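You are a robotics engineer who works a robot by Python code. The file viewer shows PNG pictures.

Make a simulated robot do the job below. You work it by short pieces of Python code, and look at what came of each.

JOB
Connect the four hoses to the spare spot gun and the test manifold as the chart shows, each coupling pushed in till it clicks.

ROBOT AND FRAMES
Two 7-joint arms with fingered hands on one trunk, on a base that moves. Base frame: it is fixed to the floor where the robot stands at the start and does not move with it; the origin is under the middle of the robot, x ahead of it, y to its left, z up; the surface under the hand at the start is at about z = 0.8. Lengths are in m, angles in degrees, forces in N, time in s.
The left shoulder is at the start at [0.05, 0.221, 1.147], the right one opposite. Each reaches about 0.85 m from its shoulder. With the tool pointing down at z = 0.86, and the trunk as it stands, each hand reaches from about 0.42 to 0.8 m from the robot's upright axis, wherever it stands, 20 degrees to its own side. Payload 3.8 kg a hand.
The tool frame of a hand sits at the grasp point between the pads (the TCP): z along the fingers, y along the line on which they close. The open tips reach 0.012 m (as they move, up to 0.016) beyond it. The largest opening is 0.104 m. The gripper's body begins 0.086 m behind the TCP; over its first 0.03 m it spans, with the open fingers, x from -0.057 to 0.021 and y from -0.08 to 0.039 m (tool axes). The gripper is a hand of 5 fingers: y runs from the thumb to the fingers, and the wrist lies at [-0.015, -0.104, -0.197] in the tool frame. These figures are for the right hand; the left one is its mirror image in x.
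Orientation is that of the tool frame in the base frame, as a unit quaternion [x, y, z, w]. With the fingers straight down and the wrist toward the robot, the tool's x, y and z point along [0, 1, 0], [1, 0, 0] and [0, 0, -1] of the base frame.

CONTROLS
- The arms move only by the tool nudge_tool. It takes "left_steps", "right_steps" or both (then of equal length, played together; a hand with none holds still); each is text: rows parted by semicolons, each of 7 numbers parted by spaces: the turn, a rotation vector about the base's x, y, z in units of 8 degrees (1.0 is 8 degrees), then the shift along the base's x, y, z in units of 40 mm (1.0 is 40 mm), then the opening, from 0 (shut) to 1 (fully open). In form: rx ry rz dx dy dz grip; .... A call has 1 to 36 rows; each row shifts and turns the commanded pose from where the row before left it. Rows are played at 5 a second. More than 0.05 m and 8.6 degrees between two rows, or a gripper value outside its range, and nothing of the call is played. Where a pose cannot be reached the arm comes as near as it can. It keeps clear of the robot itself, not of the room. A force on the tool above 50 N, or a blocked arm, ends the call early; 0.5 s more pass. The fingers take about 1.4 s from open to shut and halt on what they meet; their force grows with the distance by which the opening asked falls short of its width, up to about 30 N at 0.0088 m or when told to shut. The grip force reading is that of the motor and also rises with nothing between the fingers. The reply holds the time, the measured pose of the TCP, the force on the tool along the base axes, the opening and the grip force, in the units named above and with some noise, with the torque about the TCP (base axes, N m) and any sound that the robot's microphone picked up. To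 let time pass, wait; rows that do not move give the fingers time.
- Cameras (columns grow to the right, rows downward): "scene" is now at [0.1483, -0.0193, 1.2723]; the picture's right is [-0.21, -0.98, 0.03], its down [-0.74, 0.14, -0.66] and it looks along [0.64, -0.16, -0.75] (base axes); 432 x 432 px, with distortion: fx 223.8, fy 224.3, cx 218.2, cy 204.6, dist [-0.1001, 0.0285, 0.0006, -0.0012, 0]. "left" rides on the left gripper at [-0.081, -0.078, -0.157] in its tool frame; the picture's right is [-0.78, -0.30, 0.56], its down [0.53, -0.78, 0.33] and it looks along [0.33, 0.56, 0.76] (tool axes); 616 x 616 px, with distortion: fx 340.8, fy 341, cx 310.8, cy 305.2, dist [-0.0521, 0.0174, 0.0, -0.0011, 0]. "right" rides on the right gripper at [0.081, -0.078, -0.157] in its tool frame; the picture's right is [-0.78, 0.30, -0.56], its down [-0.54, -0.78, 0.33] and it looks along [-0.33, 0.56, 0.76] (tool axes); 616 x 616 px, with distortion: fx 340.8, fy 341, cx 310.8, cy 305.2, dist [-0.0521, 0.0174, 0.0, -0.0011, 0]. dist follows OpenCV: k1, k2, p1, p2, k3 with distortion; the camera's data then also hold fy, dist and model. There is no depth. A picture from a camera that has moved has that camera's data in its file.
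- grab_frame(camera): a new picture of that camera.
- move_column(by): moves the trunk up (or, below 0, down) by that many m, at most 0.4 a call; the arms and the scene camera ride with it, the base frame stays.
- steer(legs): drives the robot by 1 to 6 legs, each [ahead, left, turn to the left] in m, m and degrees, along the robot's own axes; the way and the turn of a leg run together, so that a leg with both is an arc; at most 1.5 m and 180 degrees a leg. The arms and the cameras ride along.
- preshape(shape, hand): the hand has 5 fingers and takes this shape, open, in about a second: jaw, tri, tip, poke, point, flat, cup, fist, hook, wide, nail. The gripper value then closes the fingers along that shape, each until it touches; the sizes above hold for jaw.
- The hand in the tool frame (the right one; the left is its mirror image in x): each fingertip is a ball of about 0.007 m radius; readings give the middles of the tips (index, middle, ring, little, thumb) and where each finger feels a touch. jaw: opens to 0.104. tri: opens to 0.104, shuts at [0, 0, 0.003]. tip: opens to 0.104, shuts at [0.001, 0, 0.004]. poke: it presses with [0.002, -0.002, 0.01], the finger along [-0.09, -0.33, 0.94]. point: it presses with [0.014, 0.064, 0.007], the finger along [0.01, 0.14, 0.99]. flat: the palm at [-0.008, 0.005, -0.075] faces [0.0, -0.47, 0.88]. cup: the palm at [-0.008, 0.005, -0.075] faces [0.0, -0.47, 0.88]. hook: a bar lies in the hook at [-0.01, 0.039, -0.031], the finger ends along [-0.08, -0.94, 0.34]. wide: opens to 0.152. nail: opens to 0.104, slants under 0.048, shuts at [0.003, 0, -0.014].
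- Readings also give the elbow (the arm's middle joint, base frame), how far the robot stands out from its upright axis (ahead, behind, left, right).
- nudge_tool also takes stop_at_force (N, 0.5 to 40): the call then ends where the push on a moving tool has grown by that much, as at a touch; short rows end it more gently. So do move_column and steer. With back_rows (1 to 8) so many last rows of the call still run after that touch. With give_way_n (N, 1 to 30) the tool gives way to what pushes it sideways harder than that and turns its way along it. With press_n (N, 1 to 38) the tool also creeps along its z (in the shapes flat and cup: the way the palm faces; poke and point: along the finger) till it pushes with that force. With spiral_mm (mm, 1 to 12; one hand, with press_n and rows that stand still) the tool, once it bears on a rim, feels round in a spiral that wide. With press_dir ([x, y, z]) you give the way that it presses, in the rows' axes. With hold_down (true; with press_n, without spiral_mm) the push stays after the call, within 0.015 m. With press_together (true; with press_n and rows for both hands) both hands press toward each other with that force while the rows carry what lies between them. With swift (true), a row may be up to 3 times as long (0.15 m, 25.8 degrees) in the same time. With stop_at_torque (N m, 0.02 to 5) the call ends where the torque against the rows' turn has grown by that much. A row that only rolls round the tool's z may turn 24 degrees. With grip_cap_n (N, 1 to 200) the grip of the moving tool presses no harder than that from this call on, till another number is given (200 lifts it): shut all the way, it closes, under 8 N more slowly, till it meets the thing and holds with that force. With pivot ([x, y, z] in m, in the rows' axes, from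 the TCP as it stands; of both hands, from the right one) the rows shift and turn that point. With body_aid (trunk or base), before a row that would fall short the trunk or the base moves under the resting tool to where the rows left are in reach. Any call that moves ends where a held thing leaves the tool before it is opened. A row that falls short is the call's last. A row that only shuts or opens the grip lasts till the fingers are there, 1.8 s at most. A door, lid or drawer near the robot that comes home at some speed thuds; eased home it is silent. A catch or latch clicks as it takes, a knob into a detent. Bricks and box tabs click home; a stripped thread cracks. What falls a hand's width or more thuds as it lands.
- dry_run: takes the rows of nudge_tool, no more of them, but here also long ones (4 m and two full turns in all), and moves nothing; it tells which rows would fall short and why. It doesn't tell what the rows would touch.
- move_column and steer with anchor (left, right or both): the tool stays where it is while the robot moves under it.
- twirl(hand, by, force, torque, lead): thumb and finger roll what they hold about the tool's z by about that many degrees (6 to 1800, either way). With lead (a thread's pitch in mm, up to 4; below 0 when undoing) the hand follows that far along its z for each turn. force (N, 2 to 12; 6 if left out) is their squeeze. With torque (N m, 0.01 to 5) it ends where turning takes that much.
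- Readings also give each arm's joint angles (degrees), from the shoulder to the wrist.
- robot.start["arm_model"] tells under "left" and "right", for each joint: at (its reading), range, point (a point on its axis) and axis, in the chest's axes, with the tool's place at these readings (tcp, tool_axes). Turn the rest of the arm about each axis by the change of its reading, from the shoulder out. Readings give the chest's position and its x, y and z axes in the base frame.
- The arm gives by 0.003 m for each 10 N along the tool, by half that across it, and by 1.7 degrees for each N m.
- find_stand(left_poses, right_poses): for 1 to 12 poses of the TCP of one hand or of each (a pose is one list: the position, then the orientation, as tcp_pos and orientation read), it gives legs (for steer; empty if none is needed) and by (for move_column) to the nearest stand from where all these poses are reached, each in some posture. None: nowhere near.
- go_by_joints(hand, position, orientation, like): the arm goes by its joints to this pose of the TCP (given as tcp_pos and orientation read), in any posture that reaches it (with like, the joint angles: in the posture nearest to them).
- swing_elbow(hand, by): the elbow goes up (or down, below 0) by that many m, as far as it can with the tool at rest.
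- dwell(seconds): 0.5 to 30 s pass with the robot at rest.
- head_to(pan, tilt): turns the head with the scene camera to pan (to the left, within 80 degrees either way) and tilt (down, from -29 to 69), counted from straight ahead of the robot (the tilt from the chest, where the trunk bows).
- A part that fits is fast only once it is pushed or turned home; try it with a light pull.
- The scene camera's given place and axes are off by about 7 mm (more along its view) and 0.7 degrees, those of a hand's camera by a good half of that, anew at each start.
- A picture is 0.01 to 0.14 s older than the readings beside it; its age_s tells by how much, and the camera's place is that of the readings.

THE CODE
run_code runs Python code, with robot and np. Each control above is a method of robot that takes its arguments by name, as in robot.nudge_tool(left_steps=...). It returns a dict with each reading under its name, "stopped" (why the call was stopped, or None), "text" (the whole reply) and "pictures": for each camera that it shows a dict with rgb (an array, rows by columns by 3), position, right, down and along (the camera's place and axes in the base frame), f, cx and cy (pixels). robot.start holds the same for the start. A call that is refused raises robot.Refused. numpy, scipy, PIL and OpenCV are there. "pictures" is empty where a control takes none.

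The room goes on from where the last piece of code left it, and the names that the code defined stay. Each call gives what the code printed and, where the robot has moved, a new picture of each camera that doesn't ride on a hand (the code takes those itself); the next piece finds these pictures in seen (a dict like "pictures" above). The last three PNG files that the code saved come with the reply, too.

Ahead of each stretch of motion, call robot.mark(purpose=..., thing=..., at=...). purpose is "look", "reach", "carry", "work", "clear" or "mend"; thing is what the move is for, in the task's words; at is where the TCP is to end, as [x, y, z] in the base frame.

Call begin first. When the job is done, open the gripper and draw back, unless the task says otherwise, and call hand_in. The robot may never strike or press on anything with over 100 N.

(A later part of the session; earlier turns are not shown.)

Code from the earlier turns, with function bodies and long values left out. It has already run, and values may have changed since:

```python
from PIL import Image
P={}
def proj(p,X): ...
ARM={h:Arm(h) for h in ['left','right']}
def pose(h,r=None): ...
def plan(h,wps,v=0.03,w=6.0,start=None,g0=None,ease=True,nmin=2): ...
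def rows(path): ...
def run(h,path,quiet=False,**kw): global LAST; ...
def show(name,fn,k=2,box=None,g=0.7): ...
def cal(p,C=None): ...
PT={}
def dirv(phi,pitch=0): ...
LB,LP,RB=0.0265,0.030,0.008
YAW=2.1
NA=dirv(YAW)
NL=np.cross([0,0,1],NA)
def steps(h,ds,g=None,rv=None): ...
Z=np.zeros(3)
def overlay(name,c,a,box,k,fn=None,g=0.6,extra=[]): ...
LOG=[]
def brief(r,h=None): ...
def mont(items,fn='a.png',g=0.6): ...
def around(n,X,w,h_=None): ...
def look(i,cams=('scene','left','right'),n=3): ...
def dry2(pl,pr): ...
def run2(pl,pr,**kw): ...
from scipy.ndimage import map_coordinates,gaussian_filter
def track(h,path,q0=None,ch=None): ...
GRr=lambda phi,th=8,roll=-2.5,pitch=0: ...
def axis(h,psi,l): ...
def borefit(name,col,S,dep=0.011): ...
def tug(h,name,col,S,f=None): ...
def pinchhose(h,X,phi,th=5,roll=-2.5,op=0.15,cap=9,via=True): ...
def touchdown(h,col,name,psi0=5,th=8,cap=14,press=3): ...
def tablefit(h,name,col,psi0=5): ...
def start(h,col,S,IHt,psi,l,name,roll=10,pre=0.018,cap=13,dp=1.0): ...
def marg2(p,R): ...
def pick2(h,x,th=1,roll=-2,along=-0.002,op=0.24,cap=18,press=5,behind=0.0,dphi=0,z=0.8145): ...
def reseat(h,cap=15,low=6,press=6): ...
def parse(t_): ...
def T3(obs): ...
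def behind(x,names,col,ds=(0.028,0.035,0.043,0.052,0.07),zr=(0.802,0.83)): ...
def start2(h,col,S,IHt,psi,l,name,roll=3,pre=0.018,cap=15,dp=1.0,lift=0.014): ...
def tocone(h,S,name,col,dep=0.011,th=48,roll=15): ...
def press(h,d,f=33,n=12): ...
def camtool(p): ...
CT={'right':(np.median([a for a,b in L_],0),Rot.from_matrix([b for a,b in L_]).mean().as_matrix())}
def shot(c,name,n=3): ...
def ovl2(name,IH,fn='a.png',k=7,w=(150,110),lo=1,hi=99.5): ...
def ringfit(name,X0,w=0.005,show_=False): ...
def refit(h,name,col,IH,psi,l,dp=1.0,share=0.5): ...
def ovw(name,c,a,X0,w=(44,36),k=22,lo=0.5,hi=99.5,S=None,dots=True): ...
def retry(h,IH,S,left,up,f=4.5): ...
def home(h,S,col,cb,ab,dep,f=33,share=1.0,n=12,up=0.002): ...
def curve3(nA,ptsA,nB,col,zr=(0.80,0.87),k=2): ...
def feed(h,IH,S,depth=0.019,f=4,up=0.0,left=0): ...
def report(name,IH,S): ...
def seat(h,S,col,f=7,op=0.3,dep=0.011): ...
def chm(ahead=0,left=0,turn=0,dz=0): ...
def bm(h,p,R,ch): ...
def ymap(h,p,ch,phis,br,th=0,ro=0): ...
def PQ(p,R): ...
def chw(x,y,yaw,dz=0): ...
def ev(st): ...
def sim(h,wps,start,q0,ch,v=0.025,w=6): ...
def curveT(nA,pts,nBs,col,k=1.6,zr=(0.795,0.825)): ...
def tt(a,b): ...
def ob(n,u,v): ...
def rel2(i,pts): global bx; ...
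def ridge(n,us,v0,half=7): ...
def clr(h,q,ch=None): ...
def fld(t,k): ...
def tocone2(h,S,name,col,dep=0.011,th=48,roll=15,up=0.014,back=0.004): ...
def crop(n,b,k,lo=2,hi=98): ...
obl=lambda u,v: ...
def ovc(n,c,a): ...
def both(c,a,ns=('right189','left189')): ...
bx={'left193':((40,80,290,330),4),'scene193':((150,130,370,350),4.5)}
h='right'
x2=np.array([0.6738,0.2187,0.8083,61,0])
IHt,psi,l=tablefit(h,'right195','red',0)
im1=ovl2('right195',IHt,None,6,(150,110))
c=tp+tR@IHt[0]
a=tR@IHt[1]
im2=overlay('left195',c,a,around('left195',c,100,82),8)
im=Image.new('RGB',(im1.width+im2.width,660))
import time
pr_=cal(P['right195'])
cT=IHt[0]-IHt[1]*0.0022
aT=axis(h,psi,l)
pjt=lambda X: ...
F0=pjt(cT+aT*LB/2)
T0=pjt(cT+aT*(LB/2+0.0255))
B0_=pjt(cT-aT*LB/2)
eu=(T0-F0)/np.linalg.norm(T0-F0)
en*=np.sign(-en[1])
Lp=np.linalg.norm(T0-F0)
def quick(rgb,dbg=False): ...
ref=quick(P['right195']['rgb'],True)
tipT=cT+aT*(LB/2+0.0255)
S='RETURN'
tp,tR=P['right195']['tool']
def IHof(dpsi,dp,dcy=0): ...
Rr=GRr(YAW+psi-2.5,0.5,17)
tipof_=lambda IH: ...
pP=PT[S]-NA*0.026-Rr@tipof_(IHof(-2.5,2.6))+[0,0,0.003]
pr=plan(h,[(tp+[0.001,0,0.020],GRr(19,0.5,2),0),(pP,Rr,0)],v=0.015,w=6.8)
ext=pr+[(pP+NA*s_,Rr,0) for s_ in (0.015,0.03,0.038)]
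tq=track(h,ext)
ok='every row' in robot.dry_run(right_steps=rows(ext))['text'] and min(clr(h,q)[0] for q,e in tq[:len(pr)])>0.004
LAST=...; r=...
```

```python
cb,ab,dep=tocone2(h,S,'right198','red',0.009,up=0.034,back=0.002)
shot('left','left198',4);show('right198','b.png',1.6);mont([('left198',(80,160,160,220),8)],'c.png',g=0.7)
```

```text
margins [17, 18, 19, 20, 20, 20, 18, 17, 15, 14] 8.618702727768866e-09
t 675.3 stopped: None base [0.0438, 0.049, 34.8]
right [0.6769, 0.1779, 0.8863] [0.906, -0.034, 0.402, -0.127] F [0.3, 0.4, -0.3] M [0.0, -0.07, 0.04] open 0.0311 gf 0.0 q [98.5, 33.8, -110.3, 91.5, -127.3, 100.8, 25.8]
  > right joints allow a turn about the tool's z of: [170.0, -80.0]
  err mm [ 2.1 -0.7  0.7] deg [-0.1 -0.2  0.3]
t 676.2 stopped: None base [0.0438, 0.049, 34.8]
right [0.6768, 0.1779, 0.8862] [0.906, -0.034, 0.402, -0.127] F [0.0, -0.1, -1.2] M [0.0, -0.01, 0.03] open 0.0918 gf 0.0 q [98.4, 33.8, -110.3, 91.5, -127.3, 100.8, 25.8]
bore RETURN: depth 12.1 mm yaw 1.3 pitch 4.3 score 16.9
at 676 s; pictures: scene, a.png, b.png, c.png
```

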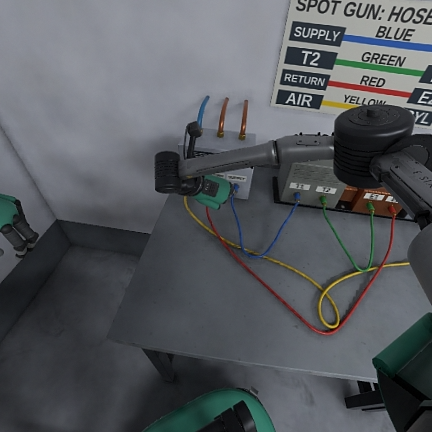

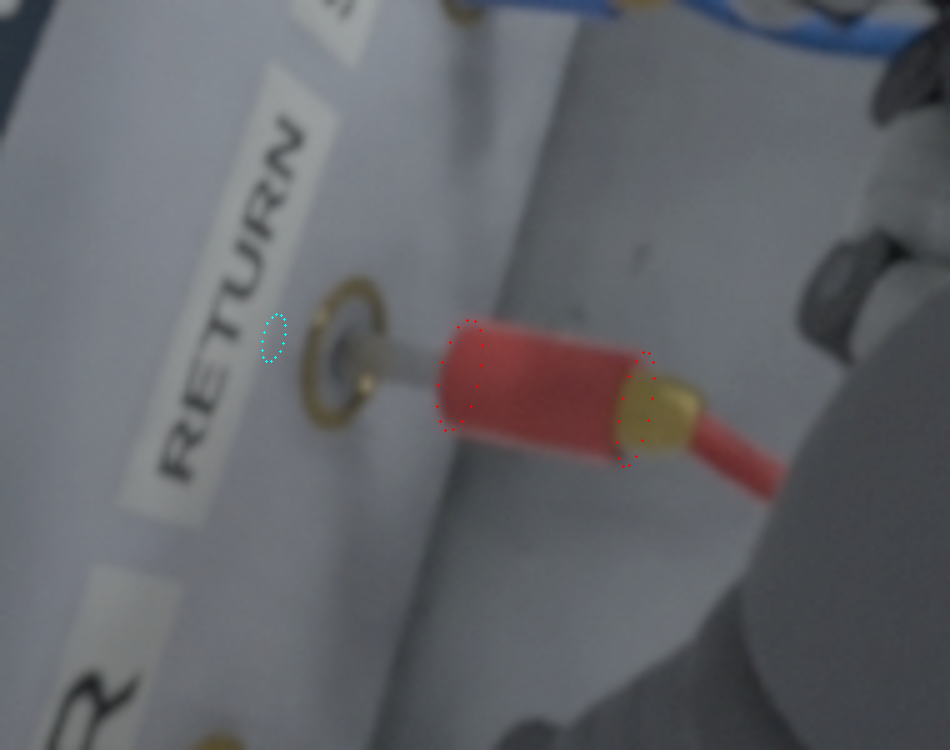

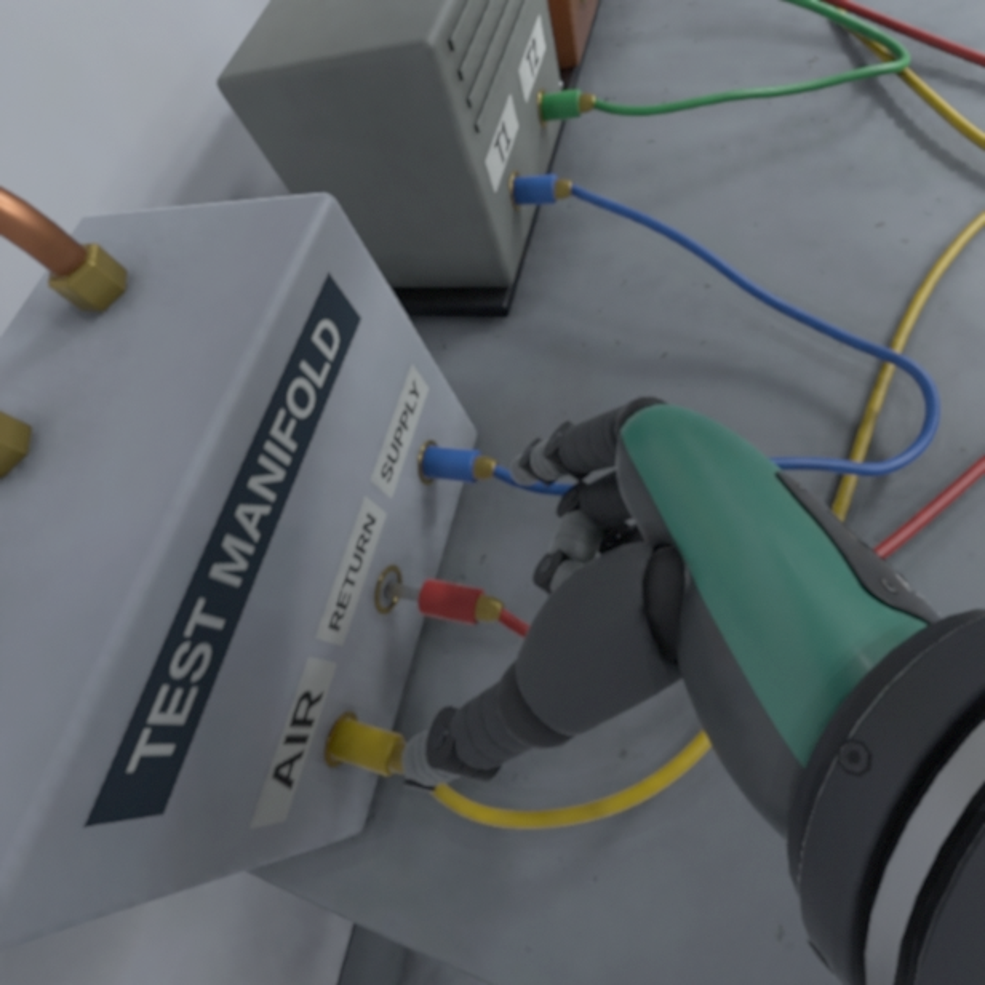

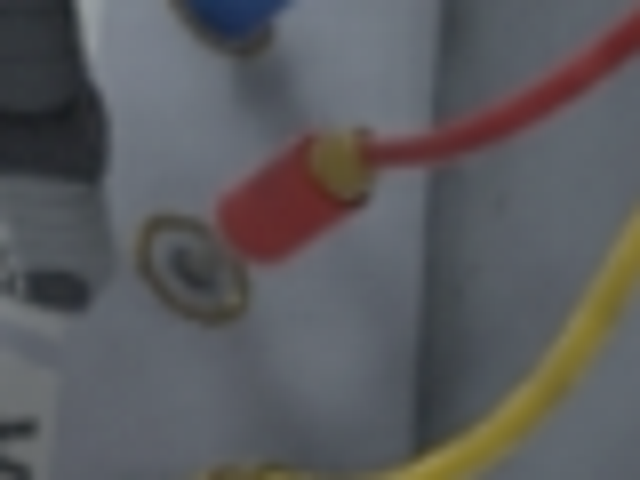

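```python
bx['left198']=((90,165,150,211),15);off=np.array([3,8]);ovc('left198',cb,ab).save('b.png')
tp,tR=pose(h);X=cb-ab*(LB/2+0.0075);p=X-tR@np.array([0.0005,0,0.0035])
d=p+[0,0,0.012]-tp
r=run(h,[(tp,tR,1),(tp+d*0.03,tR,0.75),(tp+d*0.15,tR,0.55),(tp+d*0.45,tR,0.4),(tp+d*0.8,tR,0.3),(tp+d,tR,0.27)])
r=home(h,S,'red',cb-[0,0,0.0005],ab,dep,f=33,n=15,up=0.002,share=1)
shot(h,'right199',2);cb2,ab2,dep2=borefit('right199','red',S,0.03);overlay('right199',cb2,ab2,around('right199',cb2,190,150),5,'a.png');
```

```text
t 678.2 stopped: None base [0.0438, 0.049, 34.8]
right [0.6793, 0.1791, 0.8575] [0.906, -0.034, 0.402, -0.127] F [0.2, 0.0, -1.2] M [0.0, -0.03, 0.01] open 0.0338 gf 0.1 q [95.6, 32.3, -111.4, 88.4, -128.9, 98.2, 26.7]
  > right joints allow a turn about the tool's z of: [170.0, -80.0]
  err mm [-1.1  1.4 -1.8] deg [0. 0. 0.]
err [ 0.8  1.3 -1. ]
t 681.4 stopped: None base [0.0438, 0.049, 34.8]
right [0.6809, 0.1755, 0.8484] [0.907, -0.033, 0.401, -0.128] F [-0.5, -0.1, 0.8] M [0.01, -0.01, 0.01] open 0.0078 gf 9.5 q [94.7, 32.2, -111.8, 87.7, -129.5, 97.2, 27.0]
  > left_mean force: [0.06, 0.06, -0.1]
  > right_mean force: [-0.25, 0.43, 0.05]
  > right_touch: [[0.0028, 0.0034, 0.0041], -, -, -, [0.0025, -0.0072, 0.0026]]
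  > right joints allow a turn about the tool's z of: [170.0, -80.0]
mid vs cone along 1.1 left -1.0 up 1.8 [0.0024, 0.0092, 0.0046] [0.0002, -0.0119, 0.0029]
straighten [-0.   1.2  6.5]
t 684.6 stopped: None base [0.0437, 0.049, 34.8]
right [0.6945, 0.1781, 0.8521] [0.91, -0.035, 0.394, -0.122] F [-31.6, -2.6, -5.2] M [-0.03, 0.15, -0.29] open 0.0035 gf 30.4 q [94.8, 31.2, -111.3, 83.3, -128.2, 95.9, 23.4]
  > left_mean force: [0.03, 0.0, 0.01]
  > right_mean force: [-27.92, -2.16, -5.58]
  > right_touch: [[0.0016, 0.0058, 0.0053], -, -, -, [-0.0044, -0.0053, 0.0017]]
  > right joints allow a turn about the tool's z of: [230.0, -80.0]
advanced 13.7 mm heard None [[0.0012, 0.0077, 0.0039], [-0.0093, -0.0017, -0.0582], [-0.0245, -0.0036, -0.065], [-0.0378, -0.0051, -0.0711], [-0.007, -0.009, 0.0007]]
bore RETURN: depth 19.7 mm yaw 3.2 pitch 2.7 score 15.5
at 685 s; pictures: scene, b.png, a.png
```

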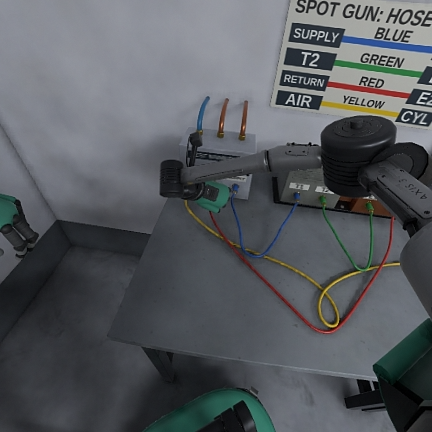

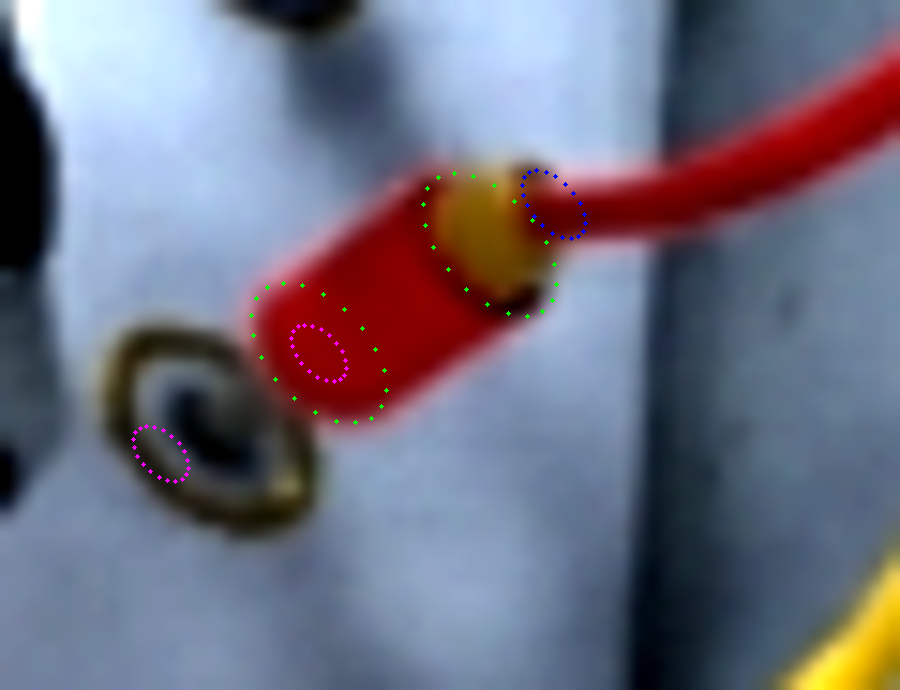

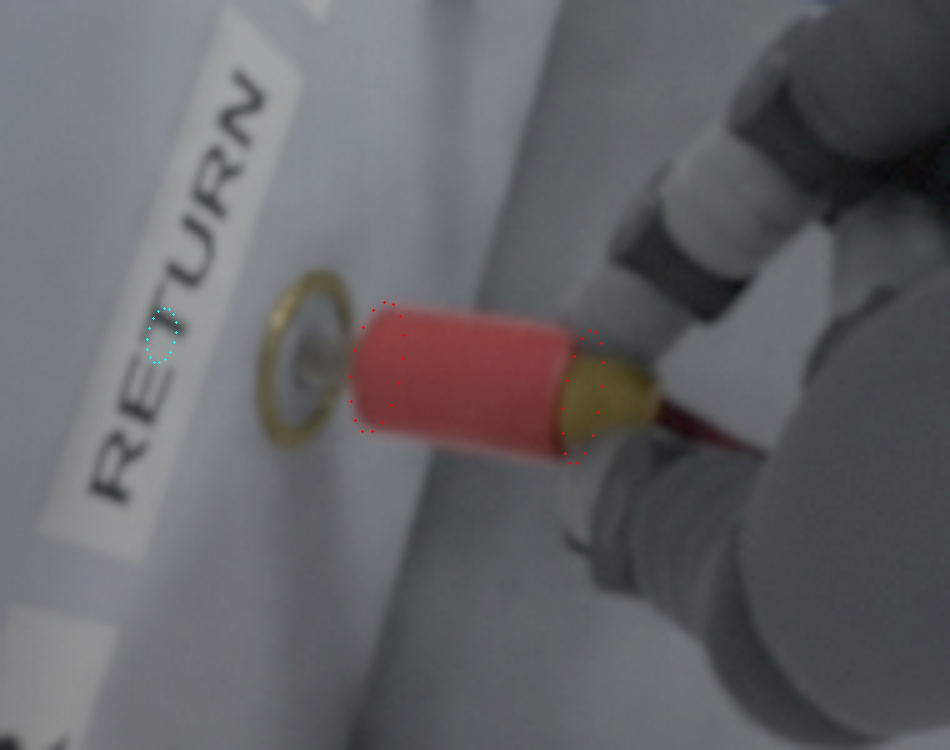

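```python
shot('left','left199',10);bx['left199']=((90,165,150,211),15)
a0=dirv(YAW,0);c0=np.array([0.7350,0.1815,0.8484])-a0*(LP+LB/2-0.0197)
bx['right199']=(around('right199',c0+a0*0.005,130,100),7)
off=np.array([3,6]);both(c0,a0,('right199','left199'))
tp,tR=P['right199']['tool']
for nm,X in zip(('index','thumb','touch i','touch t'),[LAST['right_fingertips'][0],LAST['right_fingertips'][4],LAST['right_touch'][0],LAST['right_touch'][4]]):
    d=tp+tR@X-[0.7350,0.1815,0.8484];print(nm,'along %.1f left %.1f up %.1f'%(d@NA*1e3,d@NL*1e3,d[2]*1e3))
print(LAST['right_touch'])
```

```text
index along -37.9 left -8.8 up 0.3
thumb along -45.7 left 8.4 up 0.8
touch i along -36.6 left -6.8 up 0.1
touch t along -43.3 left 4.5 up 1.1
[[0.0016, 0.0058, 0.0053], None, None, None, [-0.0044, -0.0053, 0.0017]]
at 685 s; pictures: a.png
```

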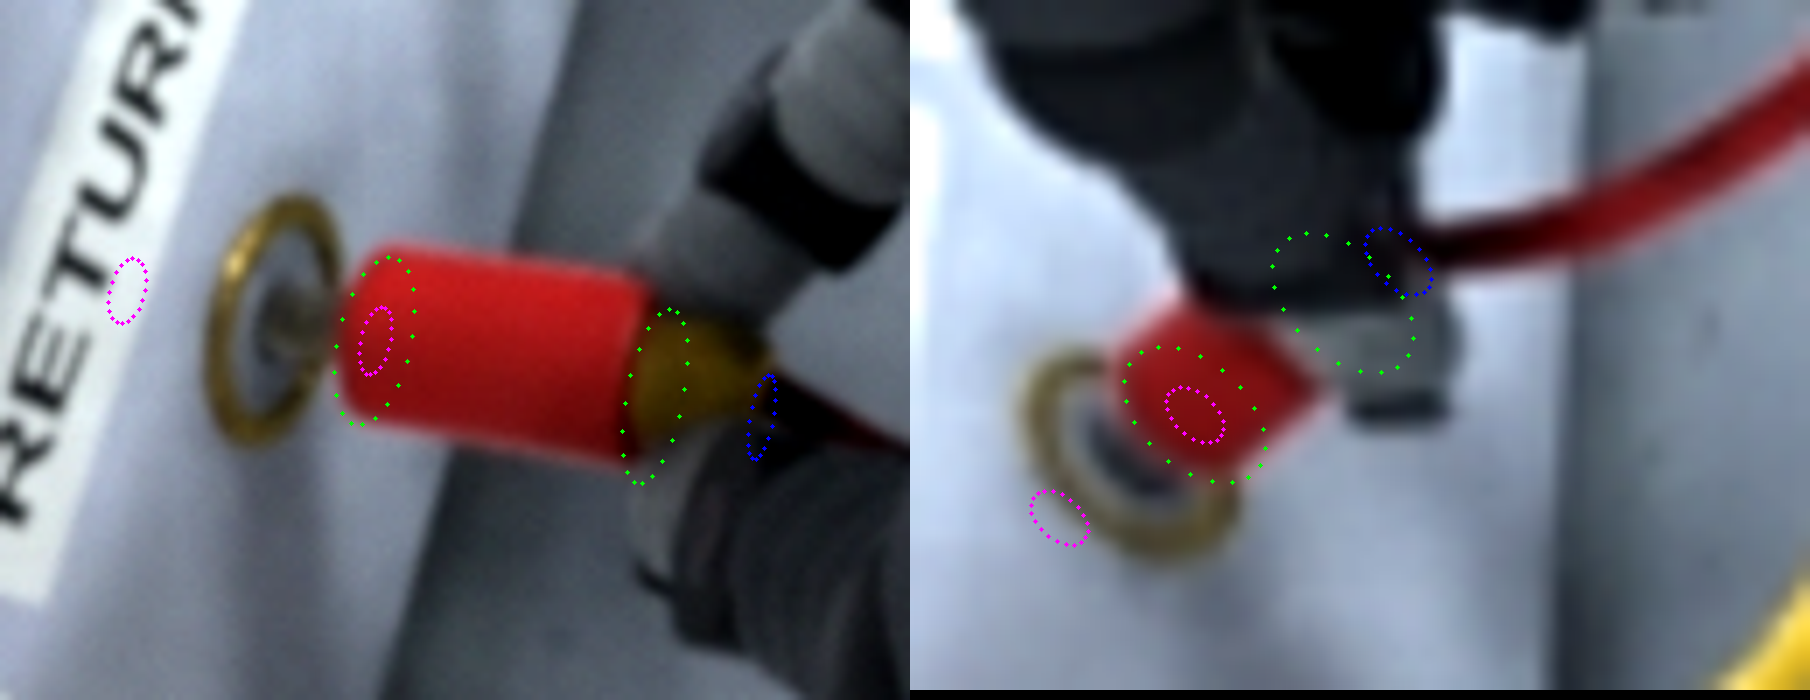

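```python
r=press(h,NL*0.0010+np.array([0,0,-0.0018]),34,10)
shot(h,'right200',2);cb2,ab2,dep2=borefit('right200','red',S,0.028);overlay('right200',cb2,ab2,around('right200',cb2,190,150),5,'a.png');
```

```text
t 686.8 stopped: None base [0.0436, 0.049, 34.8]
right [0.7049, 0.1782, 0.8525] [0.91, -0.035, 0.394, -0.122] F [-32.9, -3.2, -4.8] M [-0.01, 0.2, -0.36] open 0.0035 gf 30.3 q [94.6, 30.7, -111.2, 80.7, -128.3, 94.6, 21.9]
  > left_mean force: [0.05, 0.11, 0.3]
  > right_mean force: [-26.94, -2.89, -3.77]
  > right_touch: [[0.0026, 0.0078, 0.0044], -, -, -, [-0.0043, -0.0052, 0.0009]]
  > right joints allow a turn about the tool's z of: [230.0, -80.0]
  > heard: snap
  EXTRA {'heard': 'snap'}
advanced 11.3 mm heard snap [[0.0012, 0.0077, 0.0039], [-0.0093, -0.0017, -0.0582], [-0.0245, -0.0036, -0.065], [-0.0378, -0.0051, -0.0711], [-0.007, -0.009, 0.0007]]
bore RETURN: depth 31.1 mm yaw 2.3 pitch 2.7 score 15.8
at 687 s; pictures: scene, a.png
```

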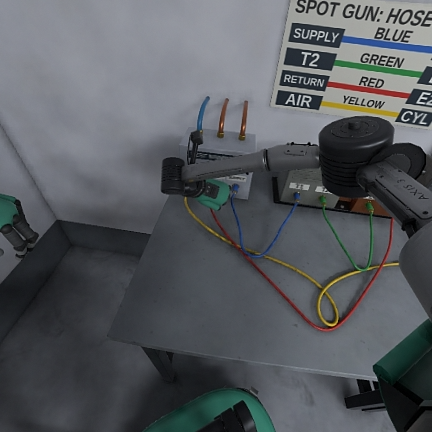

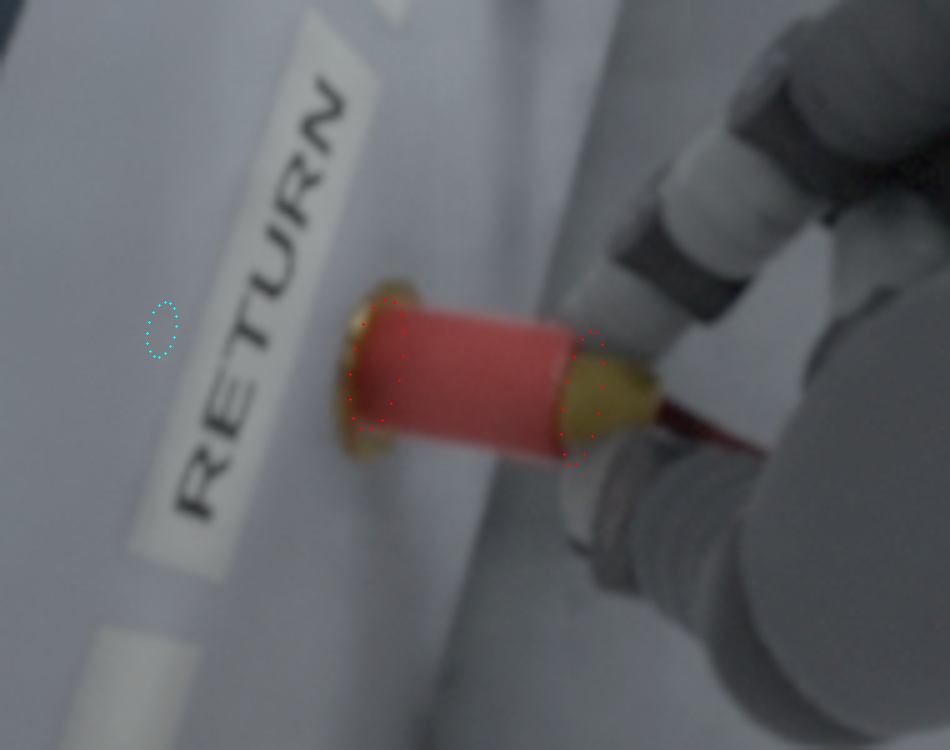

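```python
tug(h,'right201','red',S,f=31)
show('right201','a.png',3,box=(200,230,480,500))
```

```text
t 687.9 stopped: None base [0.0441, 0.049, 34.8]
right [0.7026, 0.1796, 0.8508] [0.907, -0.037, 0.402, -0.125] F [6.7, 1.5, -4.9] M [0.0, 0.03, -0.07] open 0.0032 gf 29.0 q [94.7, 31.3, -111.3, 83.2, -129.5, 95.8, 24.1]
  > left_mean force: [-0.11, 0.24, -0.23]
  > right_mean force: [4.94, 1.22, -3.81]
  > right_touch: [[0.0018, 0.0053, 0.0045], -, -, -, [-0.003, -0.0044, 0.0019]]
  > right joints allow a turn about the tool's z of: [170.0, -80.0]
pull 5.0 N
t 688.7 stopped: None base [0.0436, 0.049, 34.8]
right [0.7006, 0.1806, 0.8555] [0.906, -0.034, 0.402, -0.125] F [0.2, 0.2, -0.6] M [-0.02, 0.03, -0.03] open 0.0369 gf 0.0 q [94.9, 31.3, -111.2, 83.4, -129.4, 95.8, 23.9]
  > right joints allow a turn about the tool's z of: [170.0, -80.0]
bore RETURN: depth 30.7 mm yaw 1.2 pitch 2.4 score 15.6
at 689 s; pictures: scene, a.png
```

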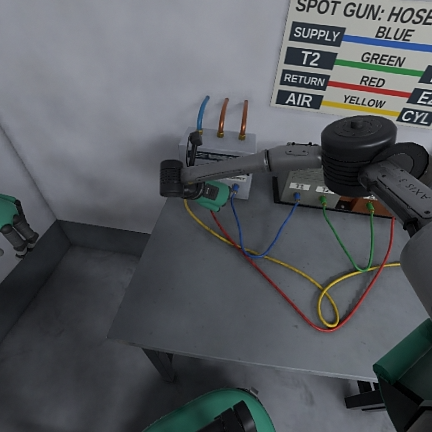

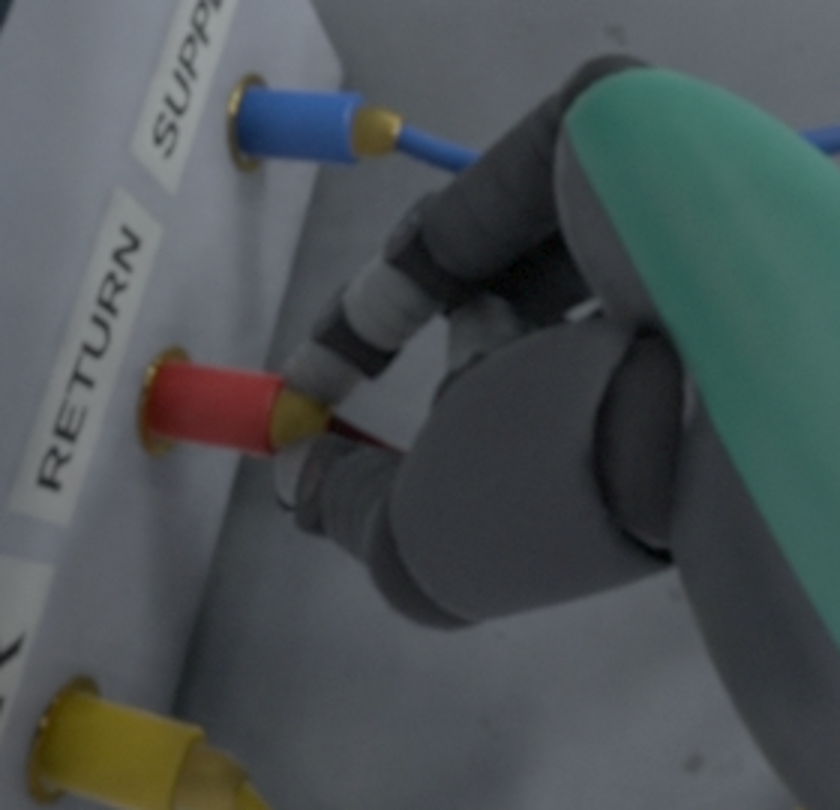

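```python
tp,tR=pose(h)
wr=[(tp+[-0.012,0,0.03],tR,0.4),((0.62,0.16,0.925),GRr(14,38,12),0.7),((0.47,0.06,0.97),GRr(50,22,2),1.0)]
pr=plan(h,wr,v=0.024,w=6);tq=track(h,pr);print(len(pr),[int(ARM[h].margin(q[None])[0]) for q,e in tq],max(e for q,e in tq))
tl_,Rl_=pose('left');pl=[(tl_,Rl_,g) for g in np.clip(np.linspace(0.24,1.8,len(pr)),0,1)]
if dry2(pl,pr):
    robot.mark(purpose='clear',thing='red hose coupling at RETURN',at=list(wr[-1][0]))
    r=run2(pl,pr)
    look(202,n=6);show('scene202','a.png',2.3);show('right202','b.png',1.6);show('left202','c.png',1.6)
```

```text
16 [19, 17, 16, 15, 14, 13, 12, 10, 9, 8, 7, 3, 2, 2, 2, 2] 0.05903768283376966
dry 15 right hand would fall short: row 12, 13, 14, 15 (row 12: joint 4 at its end (1 is at the shoulder); short by 0.003 m and 1.0 degrees; the last pose is in reach with the trunk moved by 0.1 m; with body_aid the robot looks for a place from which the rows are in reach)
left
at 689 s; pictures: scene
```

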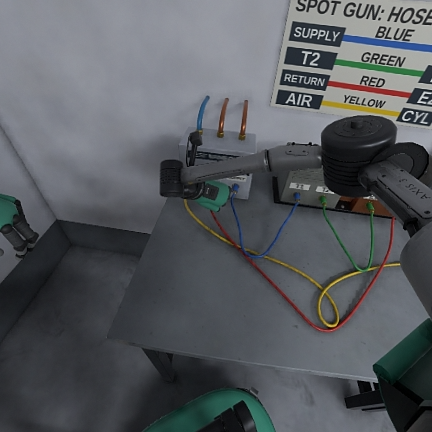

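```python
wr=[(tp+[-0.012,0,0.03],tR,0.4),((0.62,0.175,0.915),GRr(16,34,12),0.7),((0.515,0.15,0.94),GRr(52,6,6),1.0)]
pr=plan(h,wr,v=0.022,w=6);tq=track(h,pr);print(len(pr),[int(ARM[h].margin(q[None])[0]) for q,e in tq],max(e for q,e in tq),min(clr(h,q) for q,e in tq[3:]))
pl=[(tl_,Rl_,g) for g in np.clip(np.linspace(0.24,1.8,len(pr)),0,1)]
if dry2(pl,pr):
    robot.mark(purpose='clear',thing='red hose coupling at RETURN',at=list(wr[-1][0]))
    r=run2(pl,pr)
    look(202,n=6);show('scene202','a.png',2.3);show('right202','b.png',1.6);show('left202','c.png',1.6)
```

```text
17 [19, 17, 16, 15, 15, 14, 14, 13, 13, 12, 12, 12, 11, 11, 11, 11, 11] 3.18821540012773e-10 (0.024, 4, 'manifold')
dry 16 every row is in reach
left 
t 692.4 stopped: None base [0.0438, 0.049, 34.8]
left [0.3521, 0.5113, 0.9193] [0.983, 0.171, -0.01, -0.072] F [-0.9, 0.0, 0.5] M [-0.02, -0.03, -0.02] open 0.1038 gf 0.1 q [86.5, 49.3, -76.0, 83.8, 109.0, -84.8, -72.1]
right [0.5152, 0.1483, 0.9376] [0.899, 0.432, 0.021, -0.07] F [1.0, 0.0, -0.5] M [0.03, 0.04, -0.02] open 0.1041 gf 0.0 q [113.7, 48.6, -106.7, 122.8, -105.5, 103.2, -33.1]
  > left joints allow a turn about the tool's z of: [110.0, -220.0]
  > right joints allow a turn about the tool's z of: [230.0, -110.0]
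  err left [ 0.6  0.2 -0.3]
  err right [ 0.2 -1.7 -2.4]
at 692 s; pictures: scene, a.png, b.png, c.png
```

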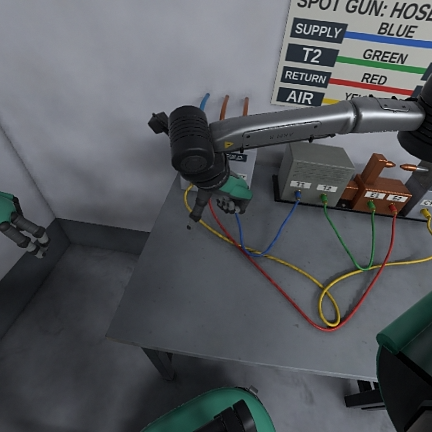

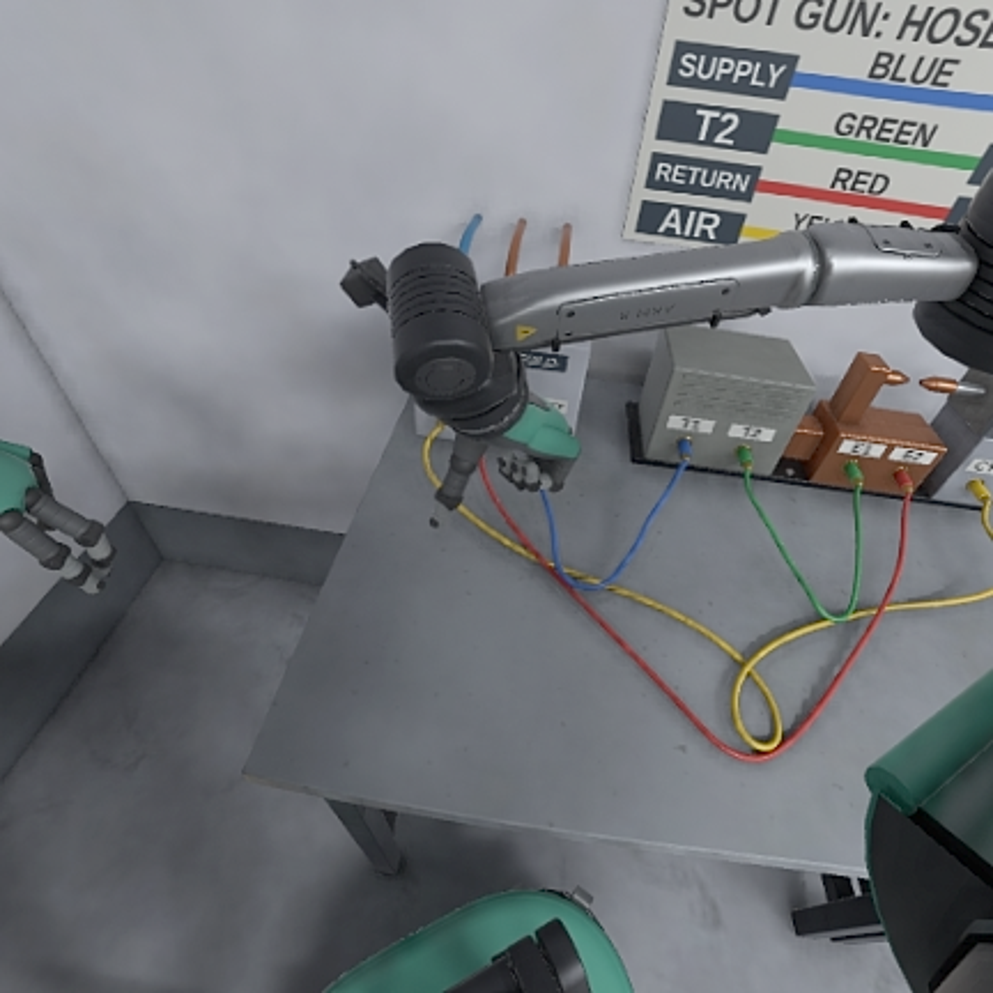

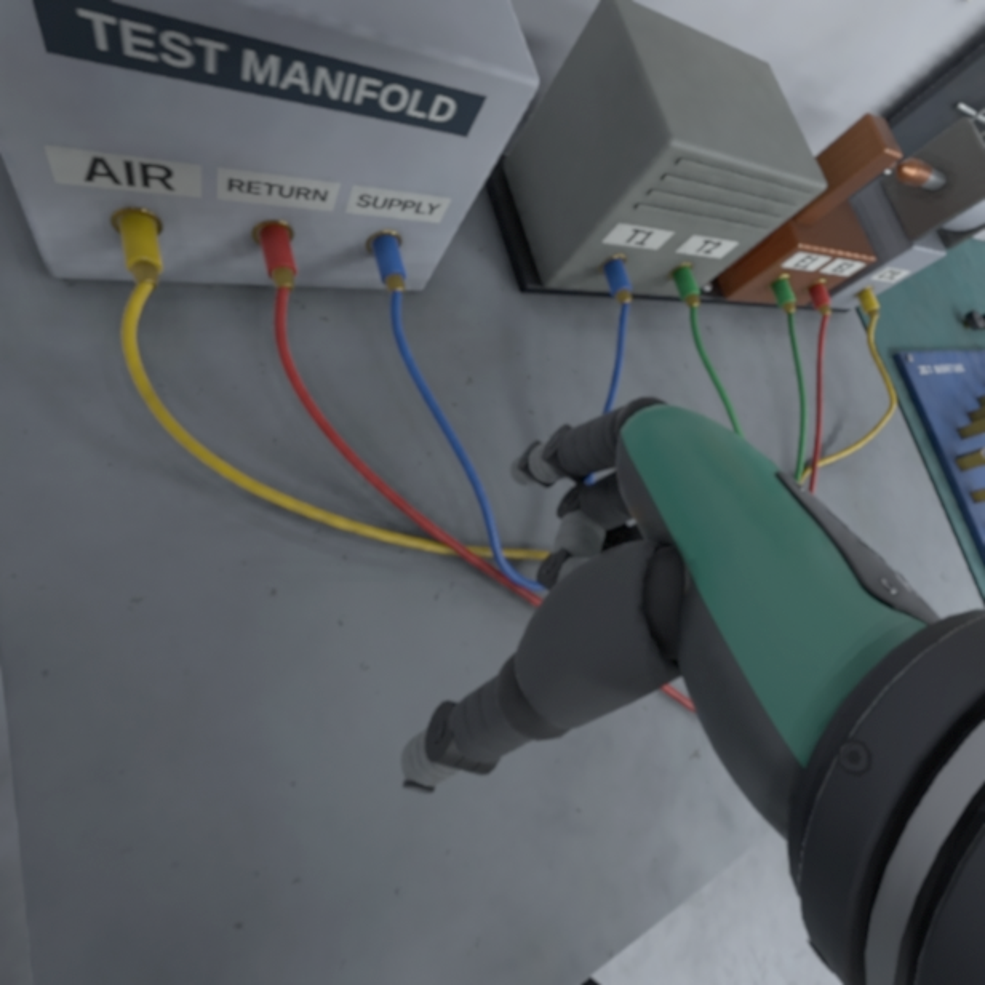

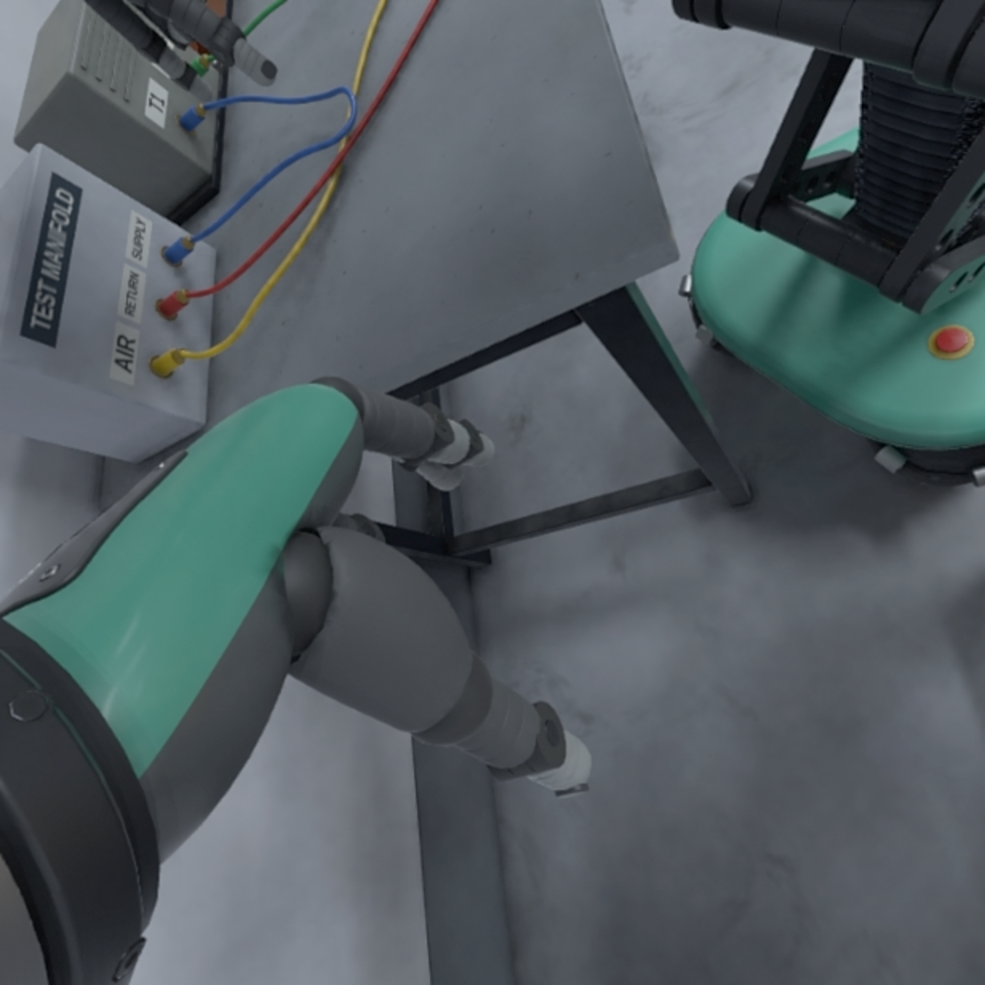

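```python
for S_,col in (('AIR','yellow'),('RETURN','red'),('SUPPLY','blue'),('T1','blue'),('T2','green'),('E1','green'),('E2','red'),('CYL','yellow')):
    try: borefit('right202',col,S_,0.03)
    except Exception as e: print(S_,e)
mont([('right202',(50,100,290,200),6)],'a.png',g=0.7);mont([('right202',(365,130,585,215),7)],'b.png',g=0.7)
print([fld(t,'heard') for t in LOG if fld(t,'heard')])
```

```text
bore AIR: depth 33.4 mm yaw 3.2 pitch 2.8 score 14.1
bore RETURN: depth 30.2 mm yaw 1.9 pitch -0.0 score 16.6
bore SUPPLY: depth 29.4 mm yaw 1.3 pitch -0.6 score 17.5
bore T1: depth 28.5 mm yaw -4.8 pitch 0.7 score 17.9
bore T2: depth 30.0 mm yaw 3.1 pitch -0.8 score 18.4
bore E1: depth 30.0 mm yaw 1.8 pitch 0.4 score 20.1
bore E2: depth 29.9 mm yaw -0.8 pitch 3.2 score 13.7
bore CYL: depth 30.4 mm yaw 2.1 pitch -1.3 score 21.6
['snap', 'thud', 'thud', 'snap', 'snap', 'snap', 'snap', 'snap', 'snap', 'snap']
at 692 s; pictures: a.png, b.png
```

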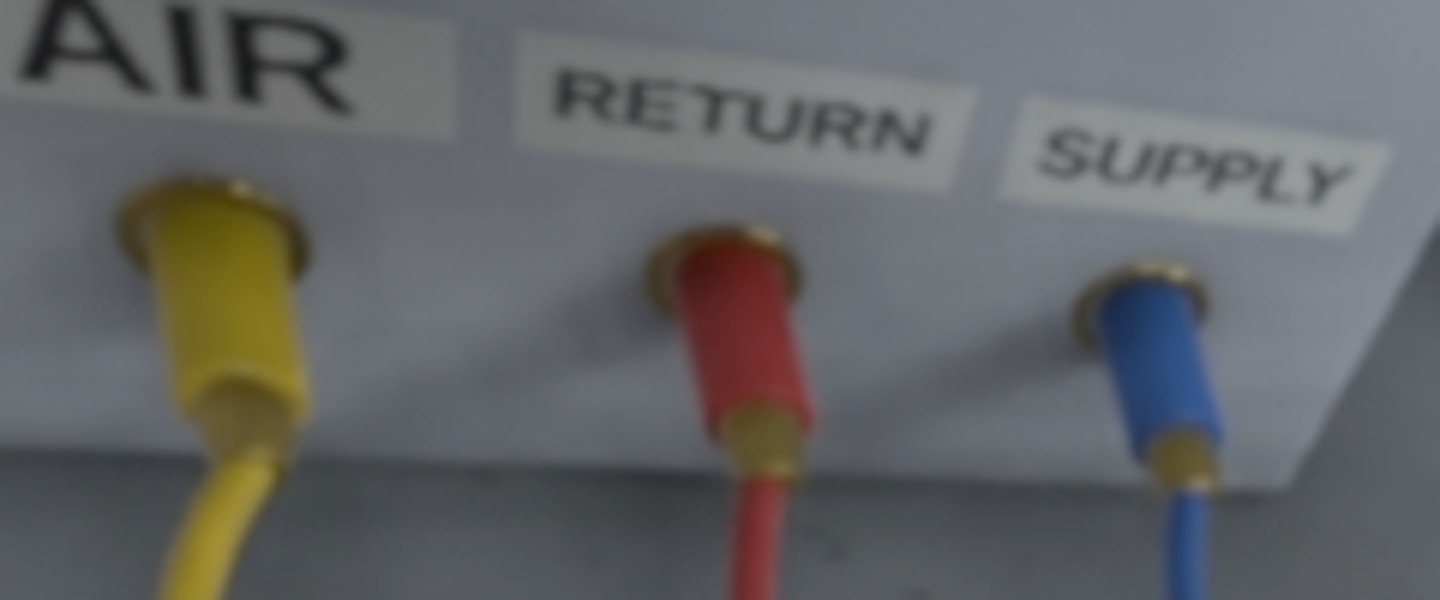

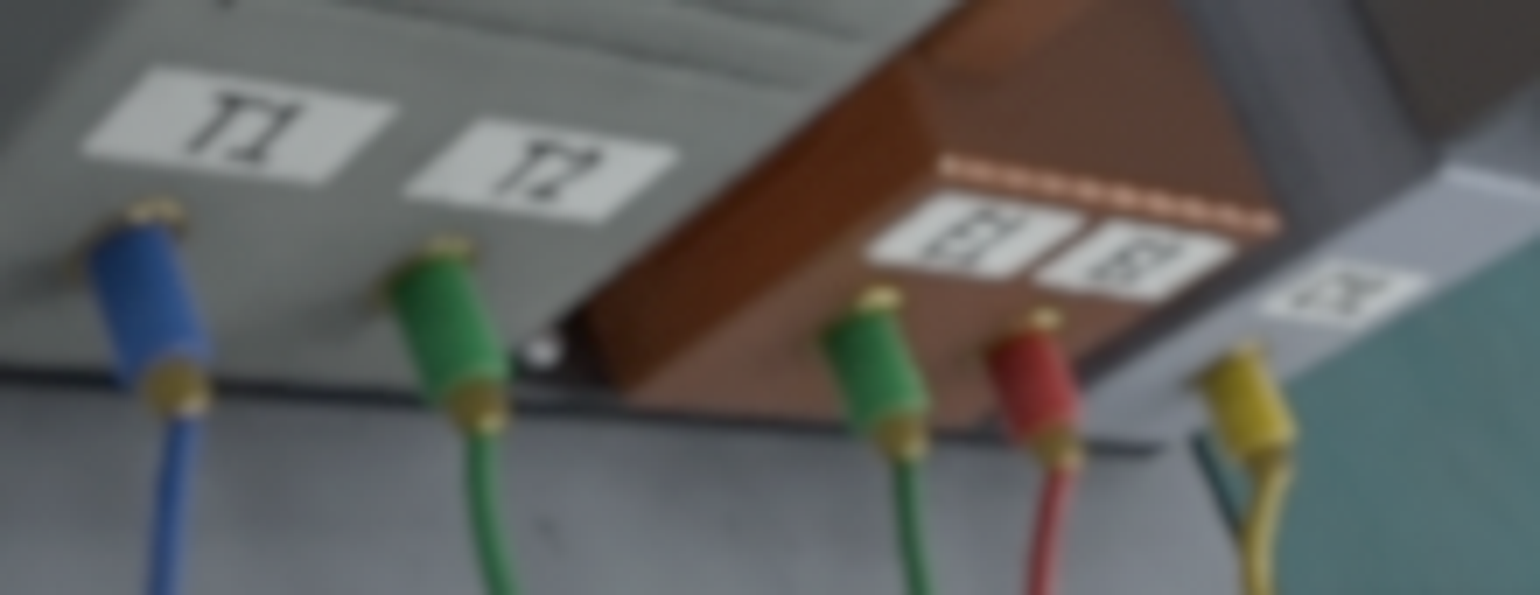

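Request:
hand_in()

```text
Handed in.
```

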